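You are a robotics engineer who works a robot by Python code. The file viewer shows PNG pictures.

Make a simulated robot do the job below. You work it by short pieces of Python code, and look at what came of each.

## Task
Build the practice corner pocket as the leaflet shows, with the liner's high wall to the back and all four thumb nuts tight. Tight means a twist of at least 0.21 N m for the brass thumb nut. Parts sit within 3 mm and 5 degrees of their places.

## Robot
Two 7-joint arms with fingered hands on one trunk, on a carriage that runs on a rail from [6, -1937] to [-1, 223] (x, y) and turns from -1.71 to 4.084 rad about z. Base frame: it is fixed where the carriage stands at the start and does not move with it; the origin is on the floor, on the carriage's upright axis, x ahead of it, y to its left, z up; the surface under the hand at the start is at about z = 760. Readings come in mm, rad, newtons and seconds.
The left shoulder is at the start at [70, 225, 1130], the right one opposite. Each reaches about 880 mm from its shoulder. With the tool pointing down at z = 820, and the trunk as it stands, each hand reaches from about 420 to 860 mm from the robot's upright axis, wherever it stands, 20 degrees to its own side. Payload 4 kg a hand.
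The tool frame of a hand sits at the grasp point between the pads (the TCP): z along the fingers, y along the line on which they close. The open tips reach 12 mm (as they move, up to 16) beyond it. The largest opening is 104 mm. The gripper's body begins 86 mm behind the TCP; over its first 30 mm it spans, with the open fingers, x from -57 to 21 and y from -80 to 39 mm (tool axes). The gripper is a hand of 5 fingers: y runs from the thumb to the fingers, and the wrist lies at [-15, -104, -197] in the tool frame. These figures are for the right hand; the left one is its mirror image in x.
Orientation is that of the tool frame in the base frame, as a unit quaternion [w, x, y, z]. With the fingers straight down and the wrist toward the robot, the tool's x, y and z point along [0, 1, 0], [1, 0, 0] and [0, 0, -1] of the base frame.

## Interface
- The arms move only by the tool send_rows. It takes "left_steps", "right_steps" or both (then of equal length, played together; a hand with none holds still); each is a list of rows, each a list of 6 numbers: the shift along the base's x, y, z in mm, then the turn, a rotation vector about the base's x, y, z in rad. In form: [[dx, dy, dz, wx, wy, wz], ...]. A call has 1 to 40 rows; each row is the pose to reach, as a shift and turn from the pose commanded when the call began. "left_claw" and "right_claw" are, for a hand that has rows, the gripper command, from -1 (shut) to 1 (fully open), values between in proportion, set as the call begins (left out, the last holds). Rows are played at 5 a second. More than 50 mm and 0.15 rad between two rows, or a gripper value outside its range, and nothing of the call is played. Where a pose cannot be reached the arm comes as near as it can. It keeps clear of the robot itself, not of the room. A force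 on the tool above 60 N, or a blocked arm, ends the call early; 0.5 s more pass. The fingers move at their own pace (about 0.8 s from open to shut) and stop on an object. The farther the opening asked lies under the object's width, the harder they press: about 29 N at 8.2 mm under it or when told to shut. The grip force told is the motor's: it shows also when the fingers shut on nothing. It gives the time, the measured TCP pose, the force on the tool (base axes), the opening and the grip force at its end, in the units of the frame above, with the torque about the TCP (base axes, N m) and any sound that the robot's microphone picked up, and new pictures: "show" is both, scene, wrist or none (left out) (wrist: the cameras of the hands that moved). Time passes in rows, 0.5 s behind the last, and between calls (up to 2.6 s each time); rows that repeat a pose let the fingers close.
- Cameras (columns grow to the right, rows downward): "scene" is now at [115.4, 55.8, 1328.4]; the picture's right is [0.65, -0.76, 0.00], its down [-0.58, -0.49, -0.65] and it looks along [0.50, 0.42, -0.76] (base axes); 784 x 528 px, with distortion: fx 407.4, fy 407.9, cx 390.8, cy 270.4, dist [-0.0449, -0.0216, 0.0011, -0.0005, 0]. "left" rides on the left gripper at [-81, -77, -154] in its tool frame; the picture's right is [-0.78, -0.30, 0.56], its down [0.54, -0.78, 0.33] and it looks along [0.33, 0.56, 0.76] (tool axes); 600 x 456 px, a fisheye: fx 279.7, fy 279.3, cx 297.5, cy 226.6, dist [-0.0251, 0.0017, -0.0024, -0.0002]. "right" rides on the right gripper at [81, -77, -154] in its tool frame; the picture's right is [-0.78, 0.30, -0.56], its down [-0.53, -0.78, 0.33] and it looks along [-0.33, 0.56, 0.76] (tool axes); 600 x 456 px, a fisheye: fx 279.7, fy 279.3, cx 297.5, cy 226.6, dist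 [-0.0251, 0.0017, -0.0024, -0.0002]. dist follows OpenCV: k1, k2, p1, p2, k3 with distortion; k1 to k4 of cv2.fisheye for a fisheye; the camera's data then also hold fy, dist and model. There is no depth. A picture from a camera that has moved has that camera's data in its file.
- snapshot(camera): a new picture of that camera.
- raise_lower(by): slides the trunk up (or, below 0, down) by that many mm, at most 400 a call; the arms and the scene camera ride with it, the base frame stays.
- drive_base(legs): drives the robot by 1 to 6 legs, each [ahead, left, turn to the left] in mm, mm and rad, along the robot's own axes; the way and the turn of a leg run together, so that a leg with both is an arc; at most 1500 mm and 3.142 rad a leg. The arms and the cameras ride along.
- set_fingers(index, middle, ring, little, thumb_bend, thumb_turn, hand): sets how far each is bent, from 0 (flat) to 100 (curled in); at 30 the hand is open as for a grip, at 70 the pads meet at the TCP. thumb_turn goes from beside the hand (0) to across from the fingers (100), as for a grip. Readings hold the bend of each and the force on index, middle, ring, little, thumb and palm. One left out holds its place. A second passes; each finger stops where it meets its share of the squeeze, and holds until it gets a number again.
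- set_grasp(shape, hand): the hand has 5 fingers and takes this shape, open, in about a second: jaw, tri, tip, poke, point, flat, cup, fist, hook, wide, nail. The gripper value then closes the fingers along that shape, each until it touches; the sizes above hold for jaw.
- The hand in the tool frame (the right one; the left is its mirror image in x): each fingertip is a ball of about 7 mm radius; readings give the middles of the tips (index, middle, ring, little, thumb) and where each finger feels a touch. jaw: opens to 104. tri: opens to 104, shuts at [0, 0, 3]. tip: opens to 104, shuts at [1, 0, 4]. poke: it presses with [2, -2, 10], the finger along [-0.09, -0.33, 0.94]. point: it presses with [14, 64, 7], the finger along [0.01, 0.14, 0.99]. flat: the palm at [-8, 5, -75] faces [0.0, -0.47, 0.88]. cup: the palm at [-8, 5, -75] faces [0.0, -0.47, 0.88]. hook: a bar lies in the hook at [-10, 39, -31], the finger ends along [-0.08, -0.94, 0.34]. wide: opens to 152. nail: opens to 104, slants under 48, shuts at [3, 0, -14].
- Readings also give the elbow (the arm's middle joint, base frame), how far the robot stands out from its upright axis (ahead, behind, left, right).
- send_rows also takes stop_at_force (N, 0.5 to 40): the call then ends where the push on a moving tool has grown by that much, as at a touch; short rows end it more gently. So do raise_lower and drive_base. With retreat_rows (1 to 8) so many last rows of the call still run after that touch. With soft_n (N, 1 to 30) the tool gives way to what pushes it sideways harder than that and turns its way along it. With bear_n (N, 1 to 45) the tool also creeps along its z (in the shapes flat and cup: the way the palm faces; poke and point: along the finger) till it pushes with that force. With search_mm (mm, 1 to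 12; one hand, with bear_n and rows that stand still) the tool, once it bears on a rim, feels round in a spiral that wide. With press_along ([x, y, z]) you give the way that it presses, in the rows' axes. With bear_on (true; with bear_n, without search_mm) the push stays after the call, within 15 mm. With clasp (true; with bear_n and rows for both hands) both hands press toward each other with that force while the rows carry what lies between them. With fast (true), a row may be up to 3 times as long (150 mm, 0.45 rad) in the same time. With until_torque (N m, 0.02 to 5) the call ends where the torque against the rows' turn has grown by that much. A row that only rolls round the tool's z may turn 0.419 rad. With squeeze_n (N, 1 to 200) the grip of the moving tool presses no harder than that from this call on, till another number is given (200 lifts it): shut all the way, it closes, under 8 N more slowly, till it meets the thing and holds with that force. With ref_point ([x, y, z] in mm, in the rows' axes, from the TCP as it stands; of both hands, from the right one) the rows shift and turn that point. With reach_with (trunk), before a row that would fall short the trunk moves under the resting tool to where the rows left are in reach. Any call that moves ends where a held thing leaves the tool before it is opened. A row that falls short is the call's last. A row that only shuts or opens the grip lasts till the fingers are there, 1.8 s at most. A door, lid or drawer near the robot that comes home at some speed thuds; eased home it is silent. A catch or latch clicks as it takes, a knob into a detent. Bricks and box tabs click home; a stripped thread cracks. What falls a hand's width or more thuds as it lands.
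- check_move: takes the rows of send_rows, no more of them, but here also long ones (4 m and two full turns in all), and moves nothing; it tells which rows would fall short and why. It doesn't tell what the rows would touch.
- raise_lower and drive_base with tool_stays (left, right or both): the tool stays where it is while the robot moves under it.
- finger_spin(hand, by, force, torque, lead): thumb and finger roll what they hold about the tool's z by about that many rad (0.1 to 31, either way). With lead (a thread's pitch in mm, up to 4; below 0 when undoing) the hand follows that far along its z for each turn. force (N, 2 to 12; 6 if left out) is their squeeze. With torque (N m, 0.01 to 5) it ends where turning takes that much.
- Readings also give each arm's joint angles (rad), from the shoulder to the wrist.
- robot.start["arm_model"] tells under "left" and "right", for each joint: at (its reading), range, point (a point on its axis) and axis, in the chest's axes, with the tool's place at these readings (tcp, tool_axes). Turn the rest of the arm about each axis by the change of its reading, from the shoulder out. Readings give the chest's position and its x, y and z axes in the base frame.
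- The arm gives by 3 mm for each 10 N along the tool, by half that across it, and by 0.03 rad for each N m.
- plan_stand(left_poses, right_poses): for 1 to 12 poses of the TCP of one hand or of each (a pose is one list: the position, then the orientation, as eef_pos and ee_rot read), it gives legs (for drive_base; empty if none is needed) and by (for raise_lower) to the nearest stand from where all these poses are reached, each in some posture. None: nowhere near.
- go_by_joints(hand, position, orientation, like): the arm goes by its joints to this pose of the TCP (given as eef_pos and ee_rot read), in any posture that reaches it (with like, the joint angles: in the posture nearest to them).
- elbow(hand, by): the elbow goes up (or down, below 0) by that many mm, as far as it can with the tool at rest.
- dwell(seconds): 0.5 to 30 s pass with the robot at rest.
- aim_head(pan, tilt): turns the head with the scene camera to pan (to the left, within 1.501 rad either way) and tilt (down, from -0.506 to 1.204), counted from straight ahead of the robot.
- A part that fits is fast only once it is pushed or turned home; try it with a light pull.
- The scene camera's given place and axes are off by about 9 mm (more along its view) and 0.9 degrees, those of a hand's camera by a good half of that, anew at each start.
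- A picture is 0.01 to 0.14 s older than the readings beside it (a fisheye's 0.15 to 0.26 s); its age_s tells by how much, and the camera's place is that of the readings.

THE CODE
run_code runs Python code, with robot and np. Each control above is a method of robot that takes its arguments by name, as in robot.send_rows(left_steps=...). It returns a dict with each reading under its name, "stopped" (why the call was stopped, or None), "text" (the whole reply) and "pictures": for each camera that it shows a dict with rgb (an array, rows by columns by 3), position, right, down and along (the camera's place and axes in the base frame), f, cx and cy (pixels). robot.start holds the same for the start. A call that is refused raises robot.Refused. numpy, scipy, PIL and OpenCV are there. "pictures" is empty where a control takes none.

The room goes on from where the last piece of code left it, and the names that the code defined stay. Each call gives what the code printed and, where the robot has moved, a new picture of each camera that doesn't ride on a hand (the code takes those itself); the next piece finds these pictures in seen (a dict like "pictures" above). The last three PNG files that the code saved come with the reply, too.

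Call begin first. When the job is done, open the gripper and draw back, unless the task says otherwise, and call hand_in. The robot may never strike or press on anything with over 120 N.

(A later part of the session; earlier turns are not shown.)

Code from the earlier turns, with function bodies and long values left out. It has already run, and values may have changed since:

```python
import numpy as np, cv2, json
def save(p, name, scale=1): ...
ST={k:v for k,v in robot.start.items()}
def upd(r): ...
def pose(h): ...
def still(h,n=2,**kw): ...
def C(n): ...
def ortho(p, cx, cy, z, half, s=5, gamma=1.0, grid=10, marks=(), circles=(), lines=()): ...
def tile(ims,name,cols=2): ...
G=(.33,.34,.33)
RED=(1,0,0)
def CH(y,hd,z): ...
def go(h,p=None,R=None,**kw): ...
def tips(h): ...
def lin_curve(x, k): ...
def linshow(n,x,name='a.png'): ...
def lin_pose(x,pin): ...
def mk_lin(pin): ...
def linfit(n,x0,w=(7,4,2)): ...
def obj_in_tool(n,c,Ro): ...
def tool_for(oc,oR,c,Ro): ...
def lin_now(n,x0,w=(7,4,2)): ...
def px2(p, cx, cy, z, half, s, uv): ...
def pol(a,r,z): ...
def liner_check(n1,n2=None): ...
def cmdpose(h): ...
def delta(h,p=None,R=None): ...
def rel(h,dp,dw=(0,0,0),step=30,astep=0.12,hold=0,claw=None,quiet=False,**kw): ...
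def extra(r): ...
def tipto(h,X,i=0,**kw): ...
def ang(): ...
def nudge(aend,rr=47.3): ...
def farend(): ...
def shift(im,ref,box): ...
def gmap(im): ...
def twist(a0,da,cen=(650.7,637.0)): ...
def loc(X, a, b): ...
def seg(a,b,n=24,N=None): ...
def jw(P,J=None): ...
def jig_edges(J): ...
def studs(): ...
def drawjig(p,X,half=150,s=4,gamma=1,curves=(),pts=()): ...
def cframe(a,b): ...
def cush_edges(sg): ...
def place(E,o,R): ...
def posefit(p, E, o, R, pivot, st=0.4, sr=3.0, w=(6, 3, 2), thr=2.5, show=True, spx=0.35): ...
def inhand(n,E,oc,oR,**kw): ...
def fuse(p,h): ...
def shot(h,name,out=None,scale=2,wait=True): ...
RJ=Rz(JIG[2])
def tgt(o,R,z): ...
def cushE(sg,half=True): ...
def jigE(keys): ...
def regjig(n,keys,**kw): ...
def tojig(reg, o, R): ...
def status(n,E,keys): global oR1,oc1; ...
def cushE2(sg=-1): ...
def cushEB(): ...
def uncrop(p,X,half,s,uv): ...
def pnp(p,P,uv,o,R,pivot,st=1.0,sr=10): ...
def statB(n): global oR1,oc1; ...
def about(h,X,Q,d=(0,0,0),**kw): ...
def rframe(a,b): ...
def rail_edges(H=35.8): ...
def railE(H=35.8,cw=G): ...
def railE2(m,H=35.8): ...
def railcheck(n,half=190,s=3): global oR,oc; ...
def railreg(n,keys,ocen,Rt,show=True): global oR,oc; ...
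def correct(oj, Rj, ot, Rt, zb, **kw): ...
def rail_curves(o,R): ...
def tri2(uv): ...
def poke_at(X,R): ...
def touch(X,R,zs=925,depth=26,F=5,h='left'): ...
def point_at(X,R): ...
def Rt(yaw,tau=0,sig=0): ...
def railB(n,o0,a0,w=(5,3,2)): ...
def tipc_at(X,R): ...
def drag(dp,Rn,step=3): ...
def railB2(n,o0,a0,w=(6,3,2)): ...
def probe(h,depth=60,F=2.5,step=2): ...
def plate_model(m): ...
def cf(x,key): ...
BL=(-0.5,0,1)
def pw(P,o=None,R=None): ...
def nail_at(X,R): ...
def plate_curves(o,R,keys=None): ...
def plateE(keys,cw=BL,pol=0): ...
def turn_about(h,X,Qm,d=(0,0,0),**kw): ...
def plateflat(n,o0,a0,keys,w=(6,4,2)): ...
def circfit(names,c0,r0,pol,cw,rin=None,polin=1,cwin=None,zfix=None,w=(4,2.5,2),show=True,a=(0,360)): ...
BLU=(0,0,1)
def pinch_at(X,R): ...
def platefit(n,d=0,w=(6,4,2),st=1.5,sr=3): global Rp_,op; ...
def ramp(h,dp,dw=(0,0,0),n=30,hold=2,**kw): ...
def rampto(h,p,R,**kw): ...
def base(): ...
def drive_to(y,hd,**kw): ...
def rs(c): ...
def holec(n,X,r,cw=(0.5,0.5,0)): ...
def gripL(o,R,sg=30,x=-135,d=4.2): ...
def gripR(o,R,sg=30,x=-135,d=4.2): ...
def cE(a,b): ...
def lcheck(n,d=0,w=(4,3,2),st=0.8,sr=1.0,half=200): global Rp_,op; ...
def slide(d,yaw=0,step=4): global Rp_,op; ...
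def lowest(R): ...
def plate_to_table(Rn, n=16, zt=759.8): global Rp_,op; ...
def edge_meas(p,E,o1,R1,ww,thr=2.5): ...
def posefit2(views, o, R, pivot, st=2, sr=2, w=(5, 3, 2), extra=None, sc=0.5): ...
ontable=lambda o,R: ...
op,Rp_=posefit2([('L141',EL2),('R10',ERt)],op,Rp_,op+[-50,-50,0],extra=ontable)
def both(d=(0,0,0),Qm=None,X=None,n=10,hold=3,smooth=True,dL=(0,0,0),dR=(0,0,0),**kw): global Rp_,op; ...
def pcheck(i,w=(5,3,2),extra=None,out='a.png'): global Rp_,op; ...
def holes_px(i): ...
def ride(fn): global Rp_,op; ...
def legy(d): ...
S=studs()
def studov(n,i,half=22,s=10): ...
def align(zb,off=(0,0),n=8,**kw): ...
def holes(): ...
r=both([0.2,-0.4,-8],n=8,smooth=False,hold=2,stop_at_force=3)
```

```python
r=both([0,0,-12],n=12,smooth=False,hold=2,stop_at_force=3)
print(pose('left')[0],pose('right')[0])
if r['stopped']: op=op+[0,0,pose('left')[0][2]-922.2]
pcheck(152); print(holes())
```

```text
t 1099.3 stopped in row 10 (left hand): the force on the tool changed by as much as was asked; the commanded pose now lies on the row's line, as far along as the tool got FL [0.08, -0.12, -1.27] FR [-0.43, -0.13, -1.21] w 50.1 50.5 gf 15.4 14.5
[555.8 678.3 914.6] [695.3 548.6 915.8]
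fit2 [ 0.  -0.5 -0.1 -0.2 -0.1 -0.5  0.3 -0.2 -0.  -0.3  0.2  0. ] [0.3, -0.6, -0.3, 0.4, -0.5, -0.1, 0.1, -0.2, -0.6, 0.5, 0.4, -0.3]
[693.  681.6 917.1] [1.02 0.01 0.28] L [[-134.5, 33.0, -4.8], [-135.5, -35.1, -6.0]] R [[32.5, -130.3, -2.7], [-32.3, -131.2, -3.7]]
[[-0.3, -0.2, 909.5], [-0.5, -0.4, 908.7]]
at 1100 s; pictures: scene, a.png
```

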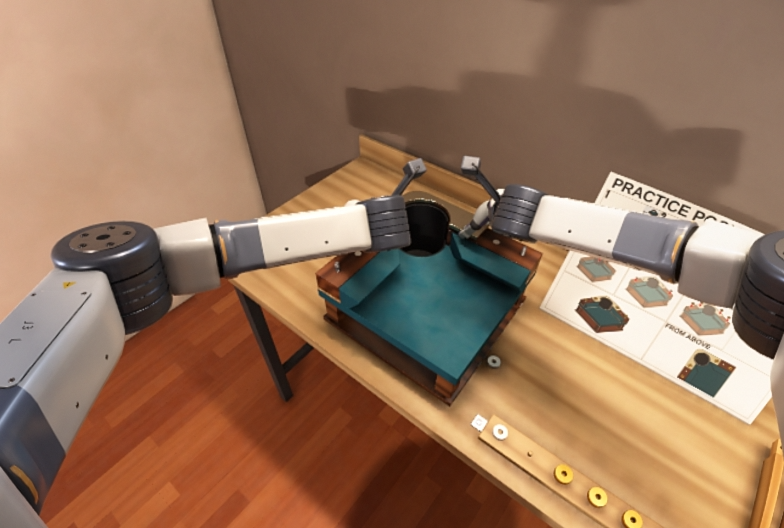

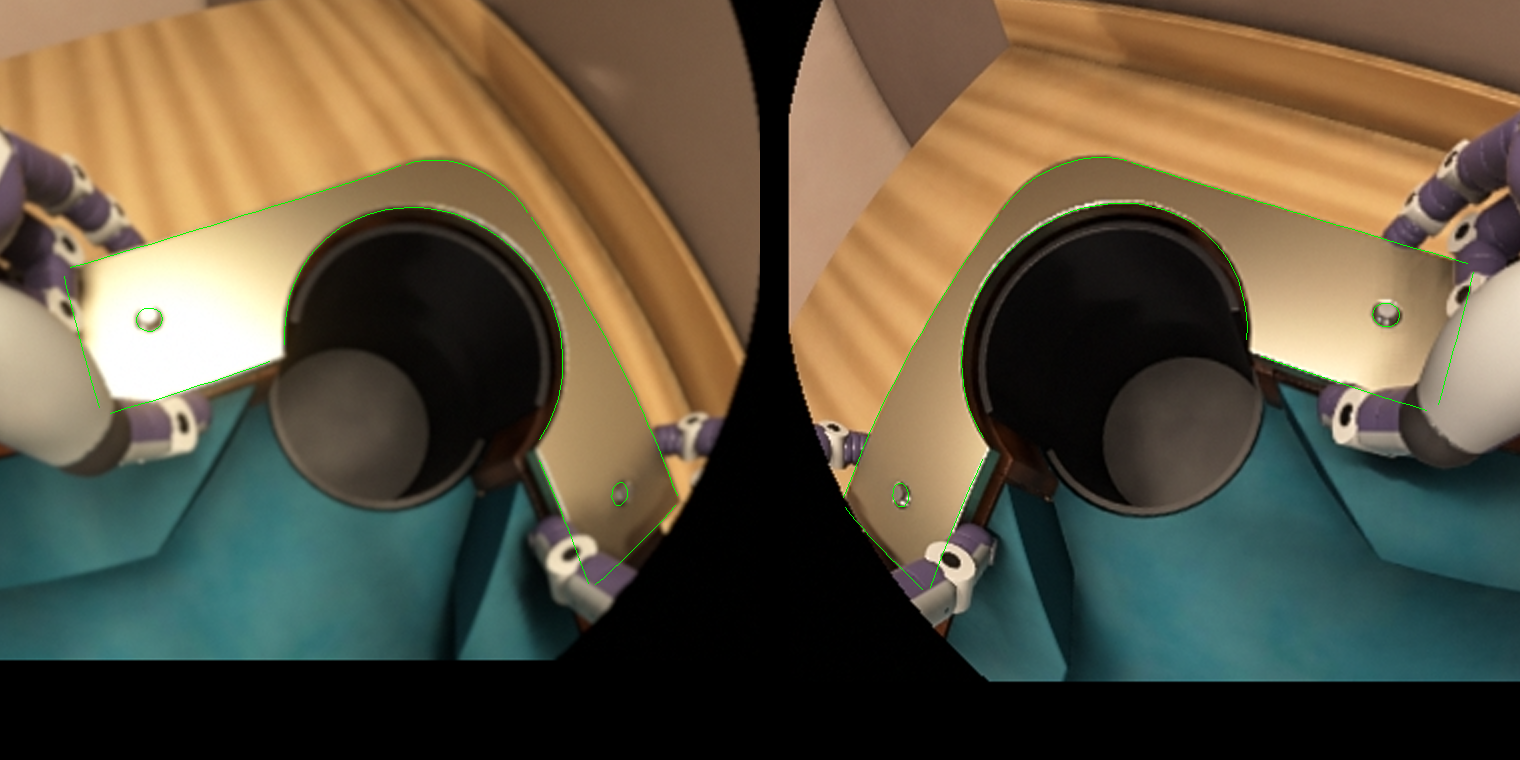

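```python
z0=pose('left')[0][2]
r=both([0,0,-3],n=4,smooth=False,hold=3,stop_at_force=5)
print(pose('left')[0],pose('right')[0],ST['left_touch'],ST['right_touch'],ST['left_finger forces'],ST['right_finger forces'],ST['left_ft_torque'],ST['right_ft_torque'])
if r['stopped']: op=op+[0,0,pose('left')[0][2]-z0]
pcheck(153); print(holes())
```

```text
t 1101.6 None FL [-0.36, 0.5, 3.32] FR [0.92, -0.61, 2.57] w 50.1 50.8 gf 14.5 14.6
[555.5 678.1 914.3] [695.3 547.3 915.5] [[-0.4, 28.5, 4.9], None, None, None, [0.7, -30.9, 5.3]] [[0.5, 29.5, 3.6], None, None, None, [-0.3, -30.5, 4.9]] [15.2, 0.1, 0.1, 0.0, 19.9, 0.0] [15.5, 0.0, 0.0, 0.0, 19.3, 0.0] [-0.18, -0.01, -0.01] [-0.03, 0.21, 0.03]
fit2 [-0.1 -0.2  2.1 -0.1  0.4  0.1  0.2 -0.4  0.4 -0.2  0.4 -0.8] [0.5, -0.4, -0.3, 0.5, -0.3, 0.3, -0.2, 0.1, -0.8, 0.1, 0.3, -0.2]
[692.8 681.5 915.8] [1.14 0.44 0.17] L [[-134.9, 33.0, -4.9], [-135.0, -35.1, -5.5]] R [[32.3, -131.3, -1.9], [-32.4, -132.1, -3.1]]
[[-0.6, -0.6, 909.1], [-0.5, -0.5, 907.7]]
at 1102 s; pictures: scene, a.png
```

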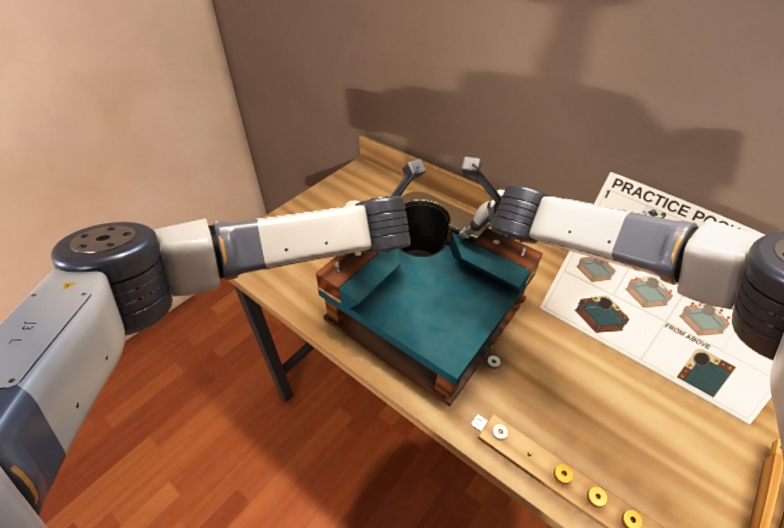

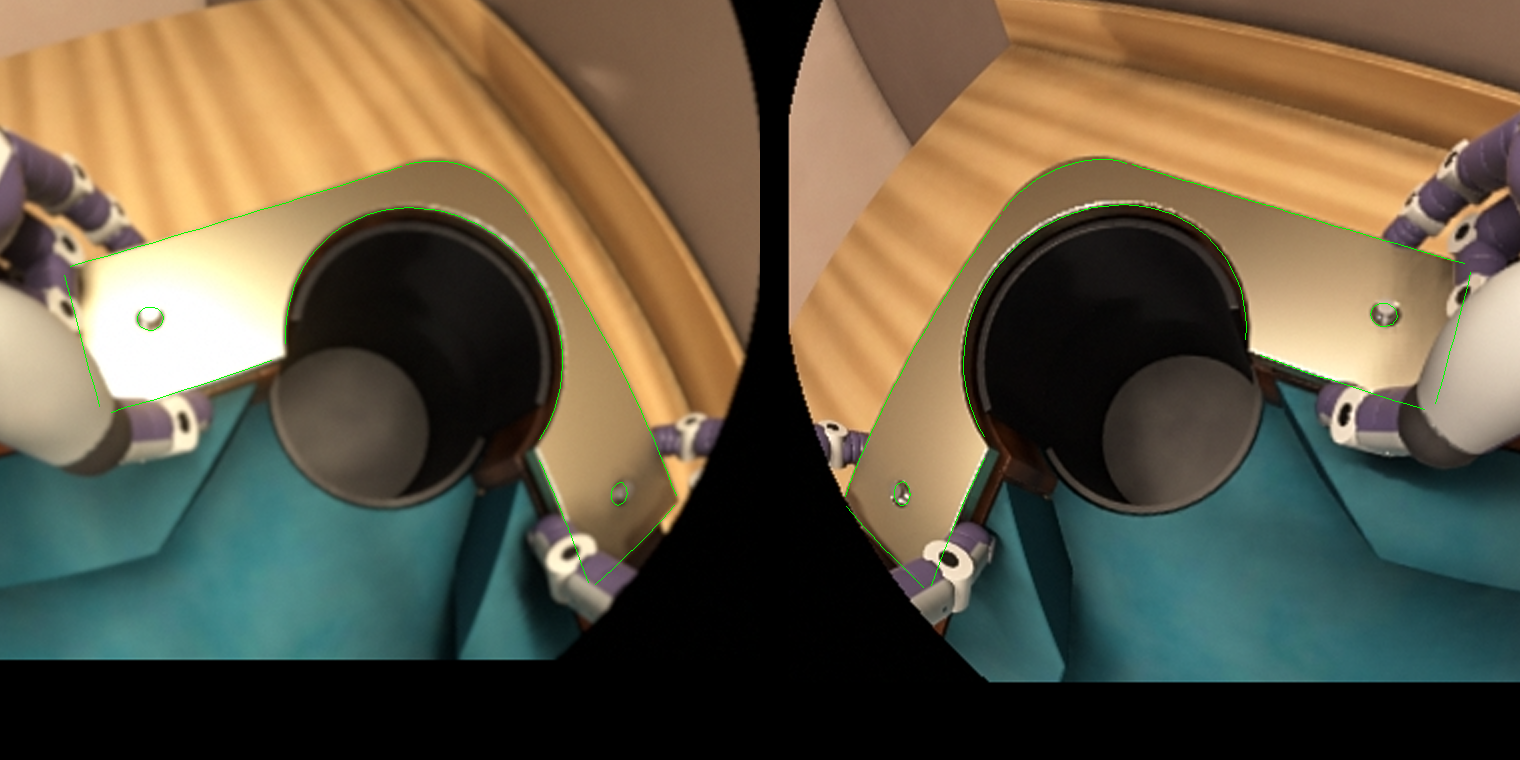

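```python
r=both([0,0,2],n=3,smooth=False,hold=2)
for sq in (6,3,1.5):
    r=upd(robot.send_rows(left_steps=[[0]*6]*4,right_steps=[[0]*6]*4,left_claw=-0.5,right_claw=-0.5,squeeze_n=sq))
    print(sq,ST['left_mean force'],ST['right_mean force'],ST['left_grip_width'],ST['right_grip_width'],ST['left_finger forces'],ST['right_finger forces'],[k for k in r if 'sound' in k or 'hear' in k], r['stopped'])
pcheck(154); print(holes())
```

```text
t 1103.3 None FL [0.48, 0.21, 2.49] FR [-0.32, -0.09, 0.9] w 50.2 50.8 gf 15.2 15.4
6 [0.51, 0.87, 2.68] [0.05, 0.01, 0.19] 52.7 52.6 [7.0, 0.0, 0.0, 0.0, 10.9, 0.0] [6.2, 0.0, 0.1, 0.0, 7.2, 0.0] [] None
3 [0.22, 0.89, 2.74] [0.25, -0.4, -0.36] 53.4 53.7 [4.1, 0.0, 0.1, 0.1, 8.6, 0.0] [3.6, 0.0, 0.0, 0.1, 4.1, 0.0] [] None
1.5 [0.1, 1.28, 3.06] [0.2, -0.12, -0.49] 55.6 54.5 [2.4, 0.0, 0.0, 0.1, 6.5, 0.0] [2.0, 0.1, 0.0, 0.0, 2.8, 0.0] [] None
fit2 [-0.4  0.3 -3.7 -2.6  1.6 -0.4 -0.3 -0.3 -0.2  0.4  0.2  0.4] [0.7, -0.4, -0.4, 0.5, -0.5, -1.2, 0.2, -0.2, -0.7, -0.5, -0.0, 0.1]
[692.6 681.4 910.4] [ 0.68  2.07 -2.39] L [[-135.3, 33.2, -1.0], [-133.8, -35.5, -4.3]] R [[35.0, -130.7, -0.7], [-33.7, -133.4, -4.8]]
[[-0.9, 0.1, 907.6], [-1.7, -0.8, 908.4]]
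at 1108 s; pictures: scene, a.png
```

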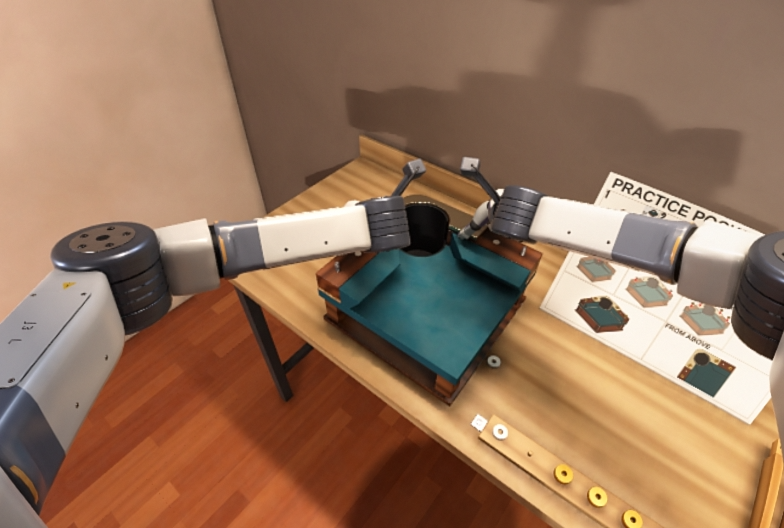

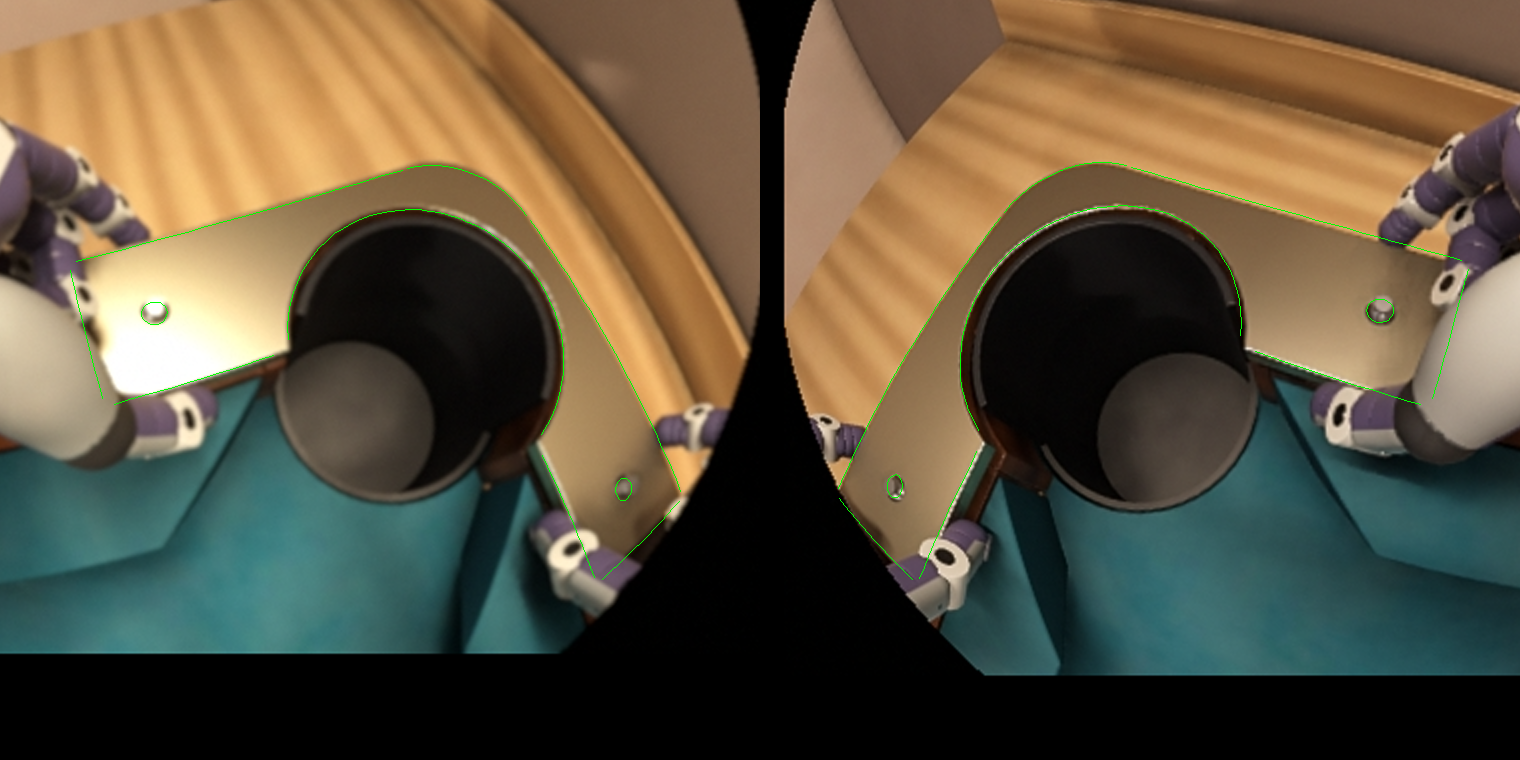

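```python
r=both([0,0,3],n=3,smooth=False,hold=3,left_claw=0.3,right_claw=0.3,squeeze_n=15)
print(ST['left_finger forces'],ST['right_finger forces']); print([l for l in r['text'].split('\n') if 'sound' in l or 'hear' in l])
op=jw(np.array([0,0,909.])); Rp_=RJ.copy()
pcheck(155); print(holes())
```

```text
t 1109.6 None FL [-0.01, 0.07, 0.06] FR [-0.36, 0.2, 0.07] w 72.2 69.4 gf 0.1 0.0
[0.0, 0.1, 0.1, 0.1, 0.1, 0.1] [0.0, 0.0, 0.1, 0.0, 0.1, 0.1]
[]
fit2 [-0.3  0.5 -0.4  0.1 -0.2 -0.2 -0.  -0.6 -0.2  0.   0.5  0.3] [0.4, -0.2, -0.2, 0.4, -0.1, 0.7, 0.9, 0.6, -0.1, 0.2, 0.4, 0.1]
[693.2 682.4 908.8] [ 0.93 -0.19  0.09] L [[-135.3, 39.9, 6.3], [-135.3, -42.9, 4.9]] R [[39.6, -130.9, 6.7], [-43.6, -133.7, 4.4]]
[[-0.1, 0.8, 900.7], [-0.5, 0.4, 900.9]]
at 1110 s; pictures: scene, a.png
```

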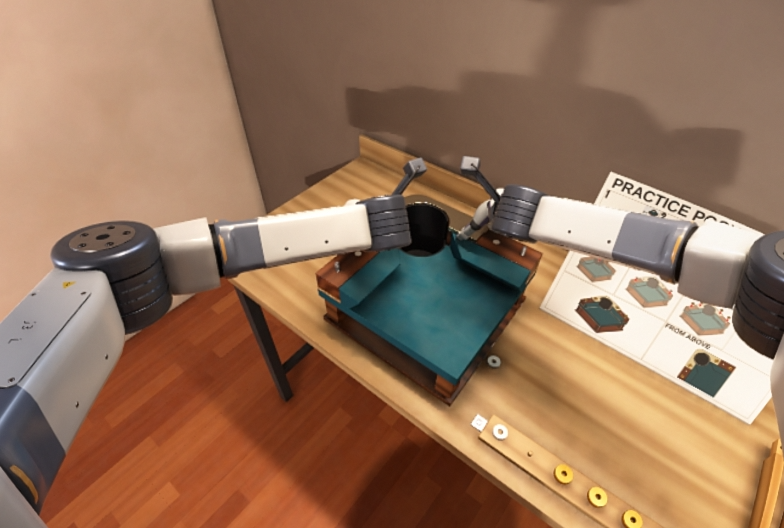

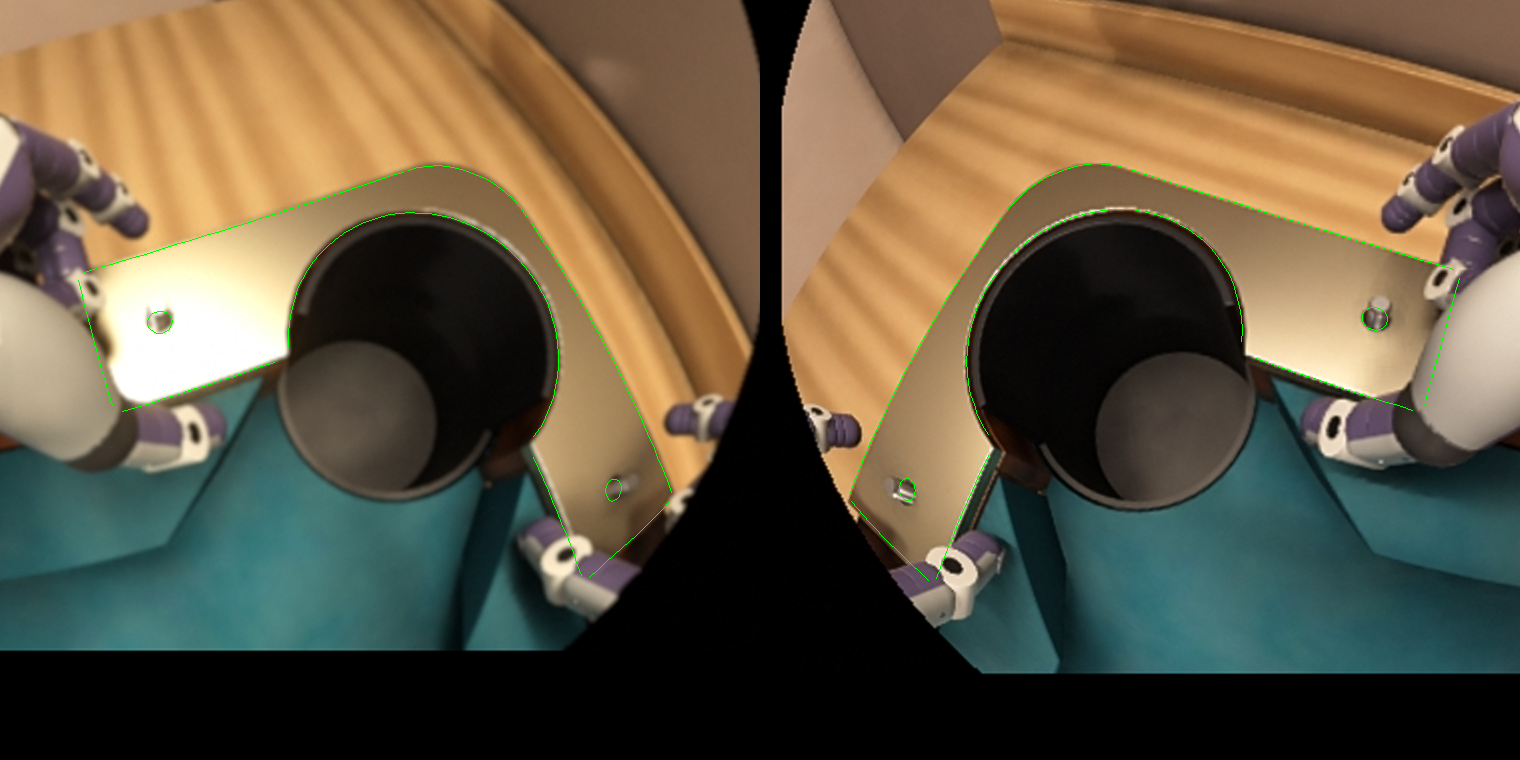

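```python
OP_SEAT=op.copy(); RP_SEAT=Rp_.copy()
r=both([0,0,60],n=6,hold=1,dL=(-15,0,0),dR=(0,-25,0))
op=OP_SEAT.copy()
shot('left','L156'); shot('right','R156',wait=False)
from PIL import Image
im=np.hstack([C('L156')['rgb'],C('R156')['rgb']]); Image.fromarray(im).resize((1800,684),Image.LANCZOS).save('a.png')
print(pose('left'),pose('right'))
```

```text
t 1111.8 None FL [0.24, 0.32, -0.1] FR [0.6, 0.22, 0.33] w 72.3 69.4 gf 0.0 0.0
(array([540.8, 679.2, 977.2]), array([[-0.853, -0.024,  0.521],
       [-0.003,  0.999,  0.042],
       [-0.522,  0.035, -0.852]])) (array([693.9, 521. , 979.5]), array([[-0.044,  0.999,  0.027],
       [ 0.848,  0.023,  0.529],
       [ 0.528,  0.046, -0.848]]))
at 1112 s; pictures: scene, a.png
```

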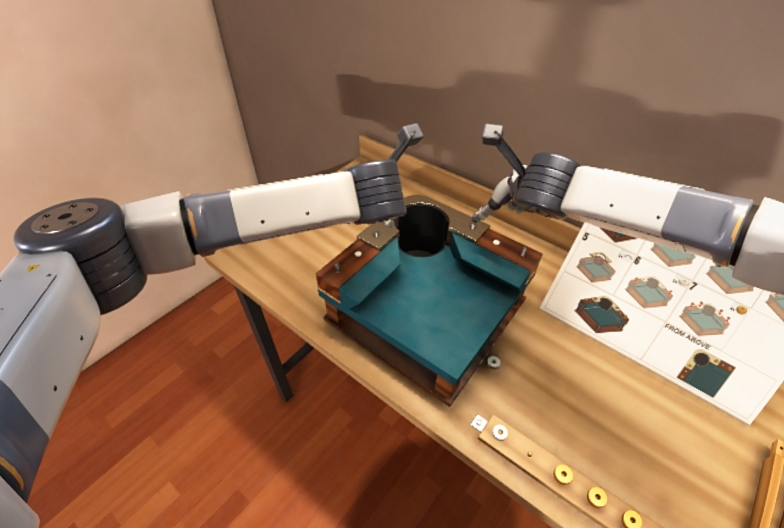

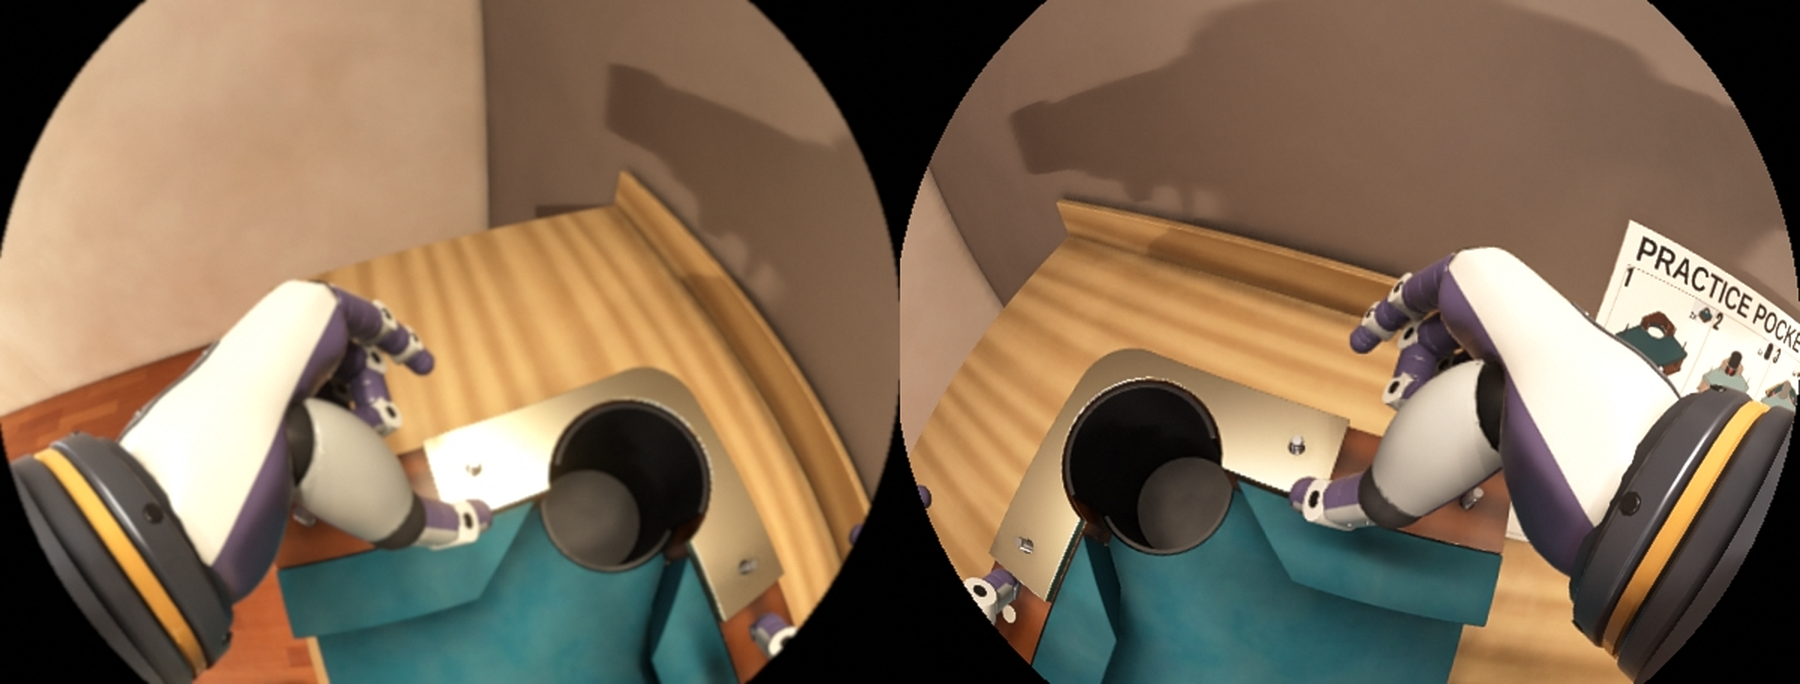

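```python
go('right',[640,400,1000],Rt(0,0,20))
go('right',[560,330,930],Rt(0,0,14))
upd(robot.set_grasp(shape='nail',hand='right')); still('right',3,right_claw=-0.28)
print(ST['right_fingertips'],ST['right_grip_width'])
shot('right','R157','a.png')
```

```text
right t 1114.0 stop None pos [639.5, 399.0, 1000.9] q [-0.121, 0.696, 0.697, 0.127] F [0.5, -0.3, 0.0] T [0.0, 0.02, 0.01] w 69.4 gf 0.0 ff [0.1, 0.0, 0.1, 0.0, 0.0, 0.0]
  elbow [517.1, 5.2, 1249.6] q [1.674, 0.831, -1.861, 1.833, -2.299, 1.129, -1.189] chest [-0.4, 215.5, 1232.3]
right t 1115.3 stop None pos [560.6, 330.5, 931.1] q [-0.083, 0.702, 0.702, 0.09] F [0.7, -0.1, 0.6] T [0.03, 0.0, 0.02] w 69.4 gf 0.0 ff [0.0, 0.2, 0.0, 0.1, 0.0, 0.1]
  elbow [508.3, -31.9, 1224.5] q [1.56, 0.934, -1.946, 2.124, -2.513, 1.285, -1.016] chest [-0.9, 215.1, 1232.3]
[[2.7, 25.7, -12.3], [-8.7, -4.3, -47.4], [-24.8, -6.4, -54.9], [-36.1, -7.4, -62.1], [0.9, -26.8, -15.5]] 37.1
at 1119 s; pictures: scene, a.png
```

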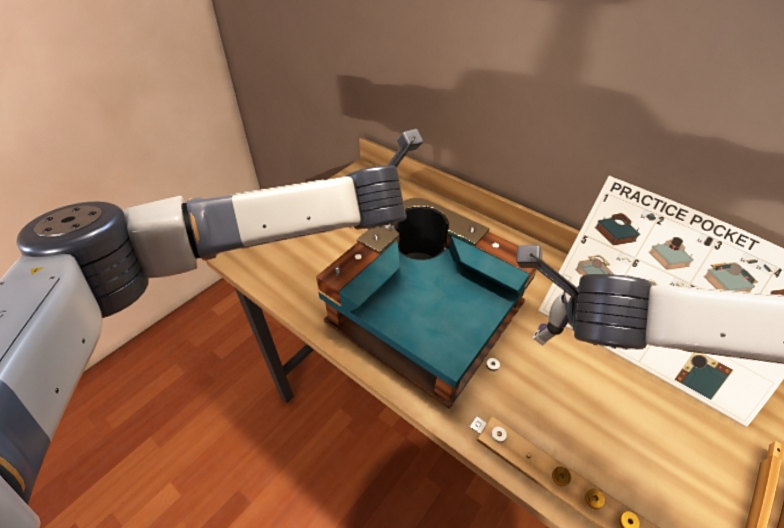

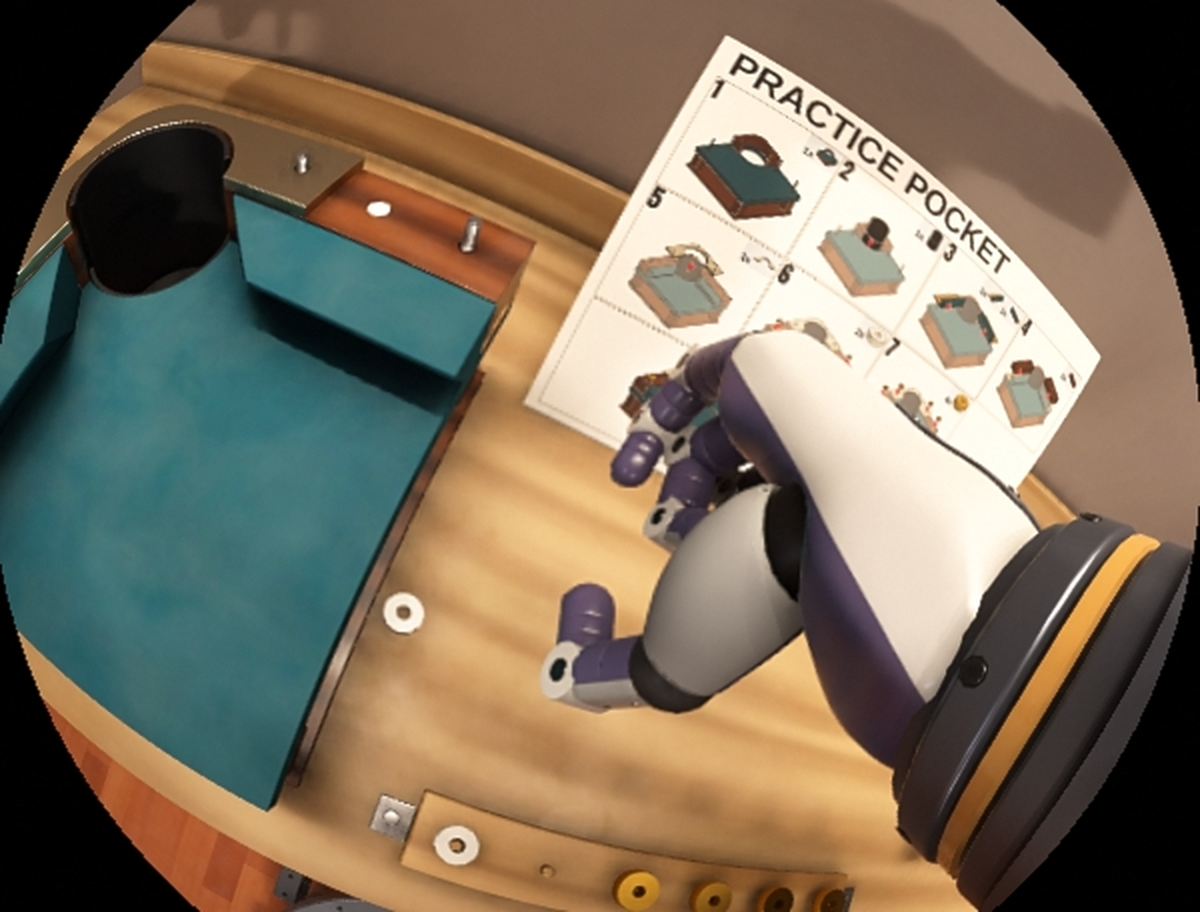

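```python
print(BLU,G,RED,BL)
go('right',[565,335,830],Rt(0,0,14))
shot('right','R158','b.png')
for n in ('R157','R158'):
    print(circfit([n],[547.6,385,767.8],12.2,1,BLU,zfix=True))
tile([ortho(C(n),547.6,385,767.8,50,s=7,circles=[(547.6,385,12.2),(547.6,385,4.3)]) for n in ('R157','R158')],'a.png')
```

```text
(0, 0, 1) (0.33, 0.34, 0.33) (1, 0, 0) (-0.5, 0, 1)
right t 1120.3 stop None pos [564.8, 333.8, 830.9] q [-0.083, 0.702, 0.702, 0.089] F [0.2, 0.2, 0.4] T [0.0, 0.01, 0.0] w 37.2 gf 0.0 ff [0.0, 0.1, 0.0, 0.0, 0.0, 0.0]
  elbow [511.2, -1.4, 1174.8] q [1.372, 0.836, -2.019, 1.943, -2.716, 1.164, -0.888] chest [-1.4, 213.9, 1230.7]
fit [547.76 384.51 767.8   14.61   1.  ] rms 0.57 [(29, -0.02)]
[547.757 384.514 767.8    14.613   1.   ]
fit [547.01 383.16 767.8   13.78   1.  ] rms 0.32 [(28, -0.0)]
[547.007 383.16  767.8    13.78    1.   ]
at 1121 s; pictures: scene, b.png, a.png
```

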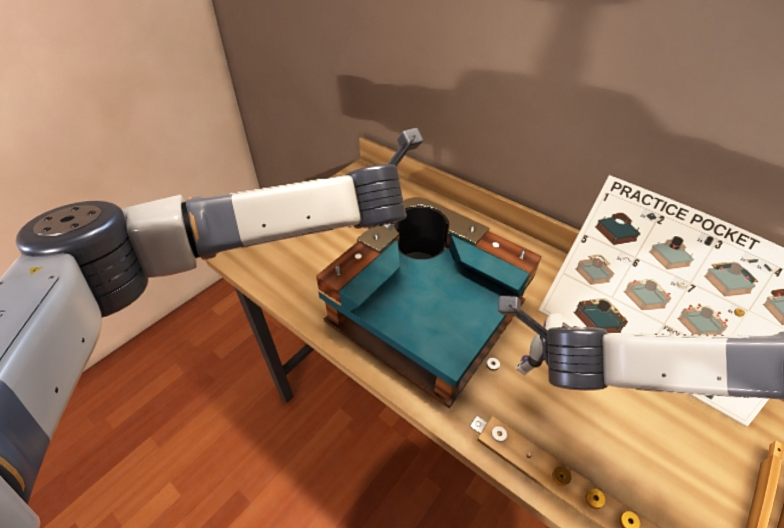

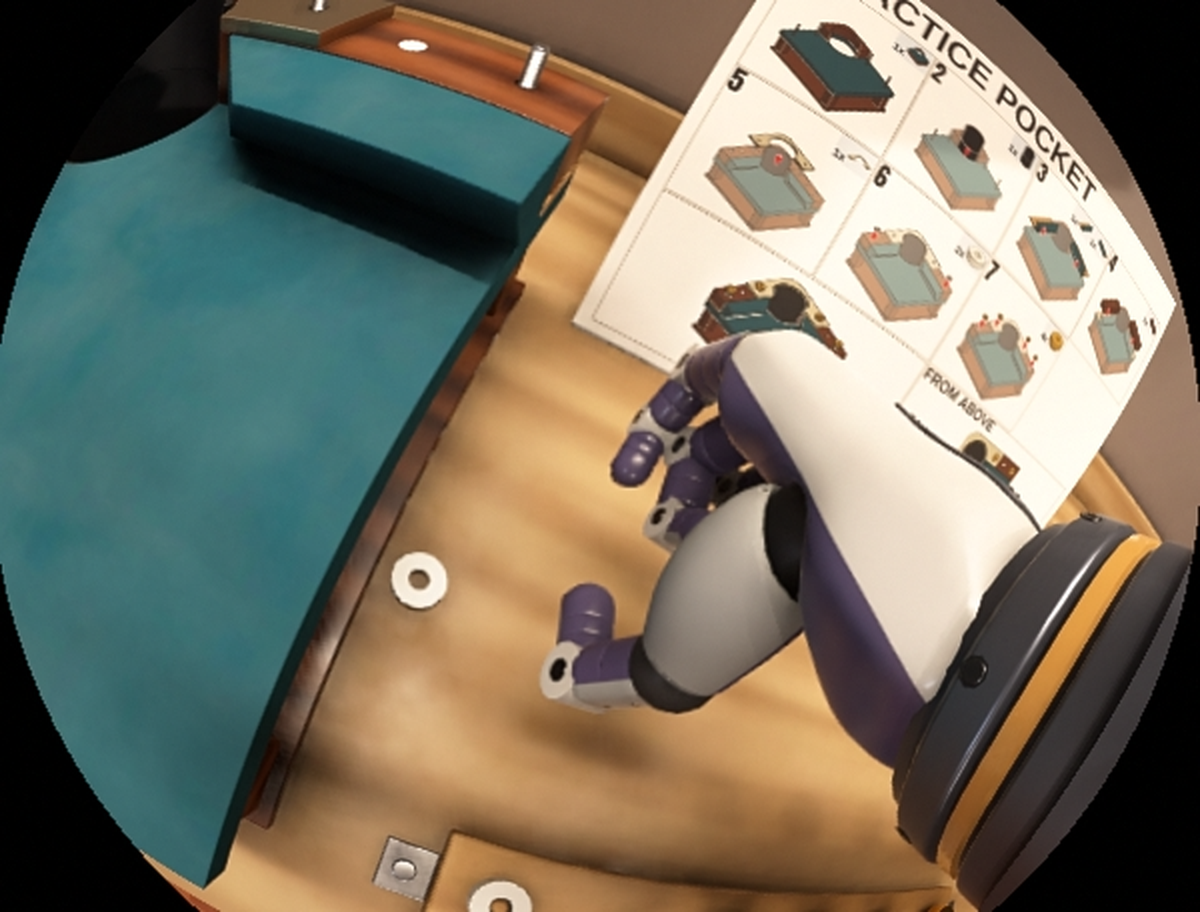

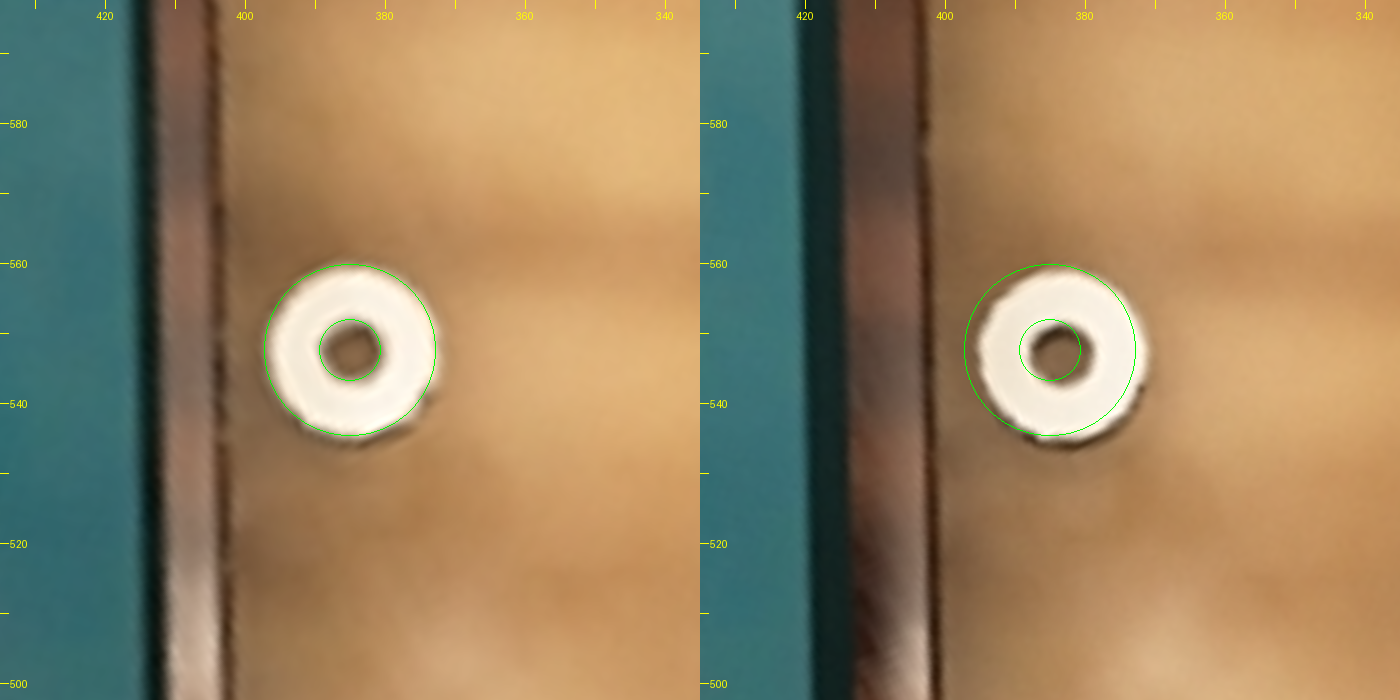

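```python
def pin(h,X,R,z=-14.2): return np.asarray(X,float)-R@np.array([2.0 if h=='right' else -2.0,-0.5,z])
def F(h): return np.array(ST[h+'_mean force'] if h+'_mean force' in ST and ST[h+'_mean force'] is not None else ST[h+'_force'])
for n in ('R157','R158'):
    circfit([n],[547.4,384,767.8],12.2,-1,BLU,zfix=True,w=(2.5,2,1.5))
Rw=Rt(0,1.0,10)
go('right',pin('right',[547.2,355,790],Rw),Rw,hold=2)
shot('right','R159')
circfit(['R159'],[547.4,384,767.8],12.2,-1,BLU,zfix=True,w=(2.5,2,1.5))
print(tips('right')[[0,4]].round(1))
save(C('R159'),'a.png',2)
```

```text
fit [547.36 384.62 767.8   11.94   1.  ] rms 0.16 [(36, -0.01)]
fit [546.92 383.23 767.8   11.9    1.  ] rms 0.22 [(36, -0.03)]
right t 1122.1 stop None pos [547.6, 354.0, 776.7] q [-0.056, 0.705, 0.704, 0.071] F [0.2, -0.2, -0.7] T [-0.02, 0.02, 0.01] w 37.2 gf 0.1 ff [0.1, 0.0, 0.1, 0.0, 0.0, 0.0]
  elbow [511.0, 46.0, 1141.5] q [1.276, 0.677, -2.051, 1.81, -2.752, 1.211, -0.829] chest [-1.3, 216.2, 1231.7]
fit [546.58 383.83 767.8   11.9    1.  ] rms 0.21 [(36, 0.01)]
[[573.1 354.5 790.1]
 [520.6 352.3 791.8]]
at 1123 s; pictures: scene, a.png
```

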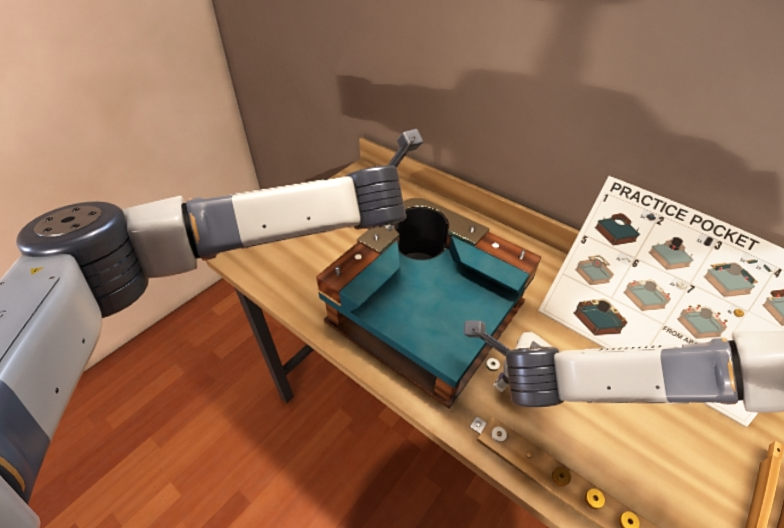

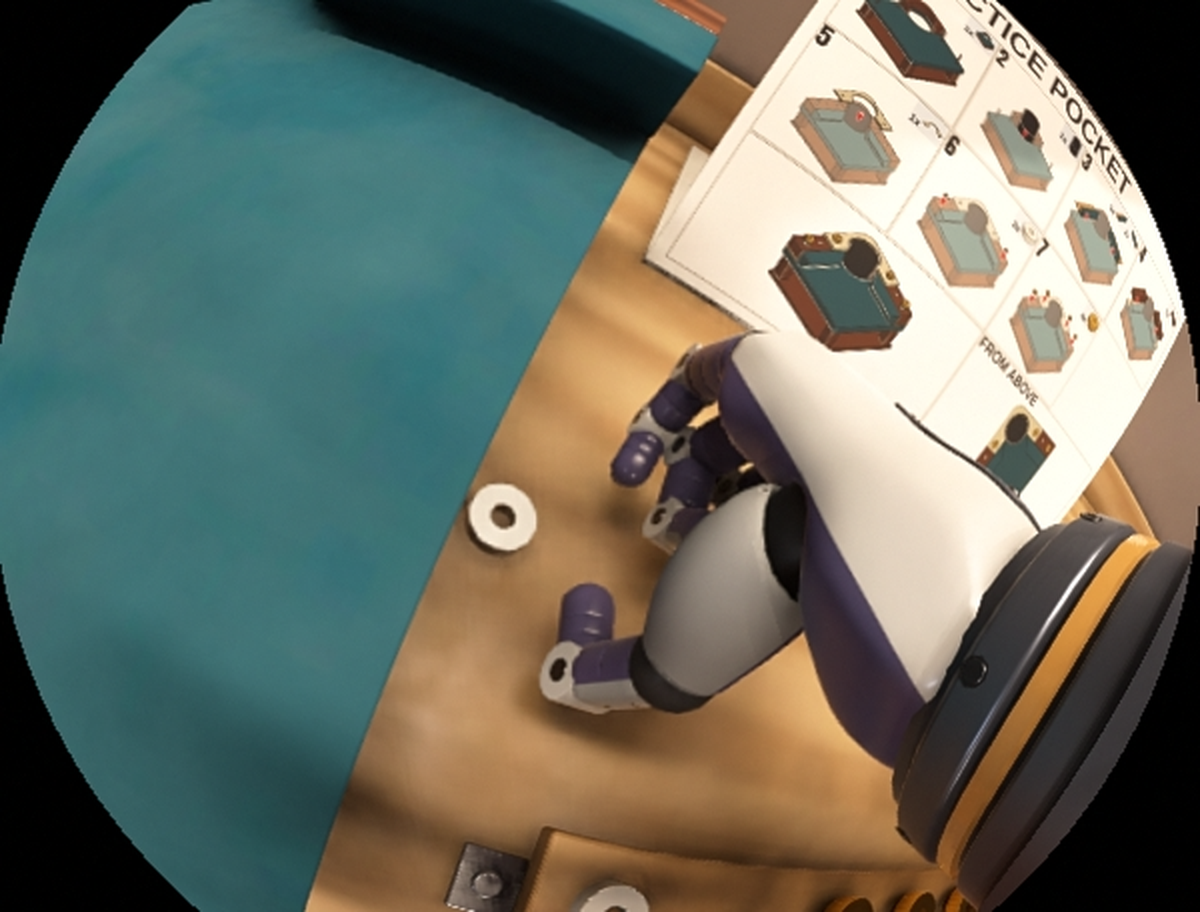

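```python
rel('right',[0,30.2,-8],step=5,hold=2,stop_at_force=3)
print(tips('right')[[0,4]].round(1))
t=tips('right')[[0,4]].mean(0)
rel('right',[546.8-t[0],383.7-t[1],-8],step=2,hold=2,stop_at_force=3)
print(tips('right')[[0,4]].round(1))
rel('right',[0,0,-10],step=1,stop_at_force=2)
print(tips('right')[[0,4]].round(1),ST['right_touch'])
shot('right','R160','a.png')
```

```text
right t 1124.6 stop None pos [547.5, 386.2, 768.0] q [-0.056, 0.705, 0.704, 0.071] F [0.2, -0.6, 0.0] T [0.01, 0.01, 0.02] w 37.2 gf 0.0 ff [0.0, 0.1, 0.0, 0.0, 0.0, 0.0]
[[572.9 386.6 781.1]
 [520.4 384.4 782.8]]
right t 1126.2 stop None pos [548.5, 383.0, 761.0] q [-0.056, 0.705, 0.704, 0.071] F [0.9, 0.9, -0.4] T [-0.02, -0.02, 0.02] w 37.2 gf 0.1 ff [0.0, 0.0, 0.0, 0.0, 0.0, 0.0]
[[573.9 383.4 774.1]
 [521.4 381.2 775.8]]
right t 1128.5 stop stopped in row 9 (right hand): the force on the tool changed by as much as was asked; the commanded pose now lies on the row's line, as far along as the tool got pos [548.2, 382.7, 754.8] q [-0.056, 0.705, 0.704, 0.07] F [0.5, 1.1, -0.2] T [-0.01, 0.04, 0.01] w 37.2 gf 0.0 ff [0.0, 0.0, 0.0, 0.0, 0.3, 0.1]
  >> right_touch: [-, -, -, -, [-2.1, -29.7, -7.6]] | stopped in row 9 (right hand): the force on the tool changed by as much as was asked; the commanded pose now lies on the row's line, as far along as the tool got
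[[573.6 383.1 767.9]
 [521.1 380.9 769.7]] [None, None, None, None, [-2.1, -29.7, -7.6]]
at 1129 s; pictures: scene, a.png
```

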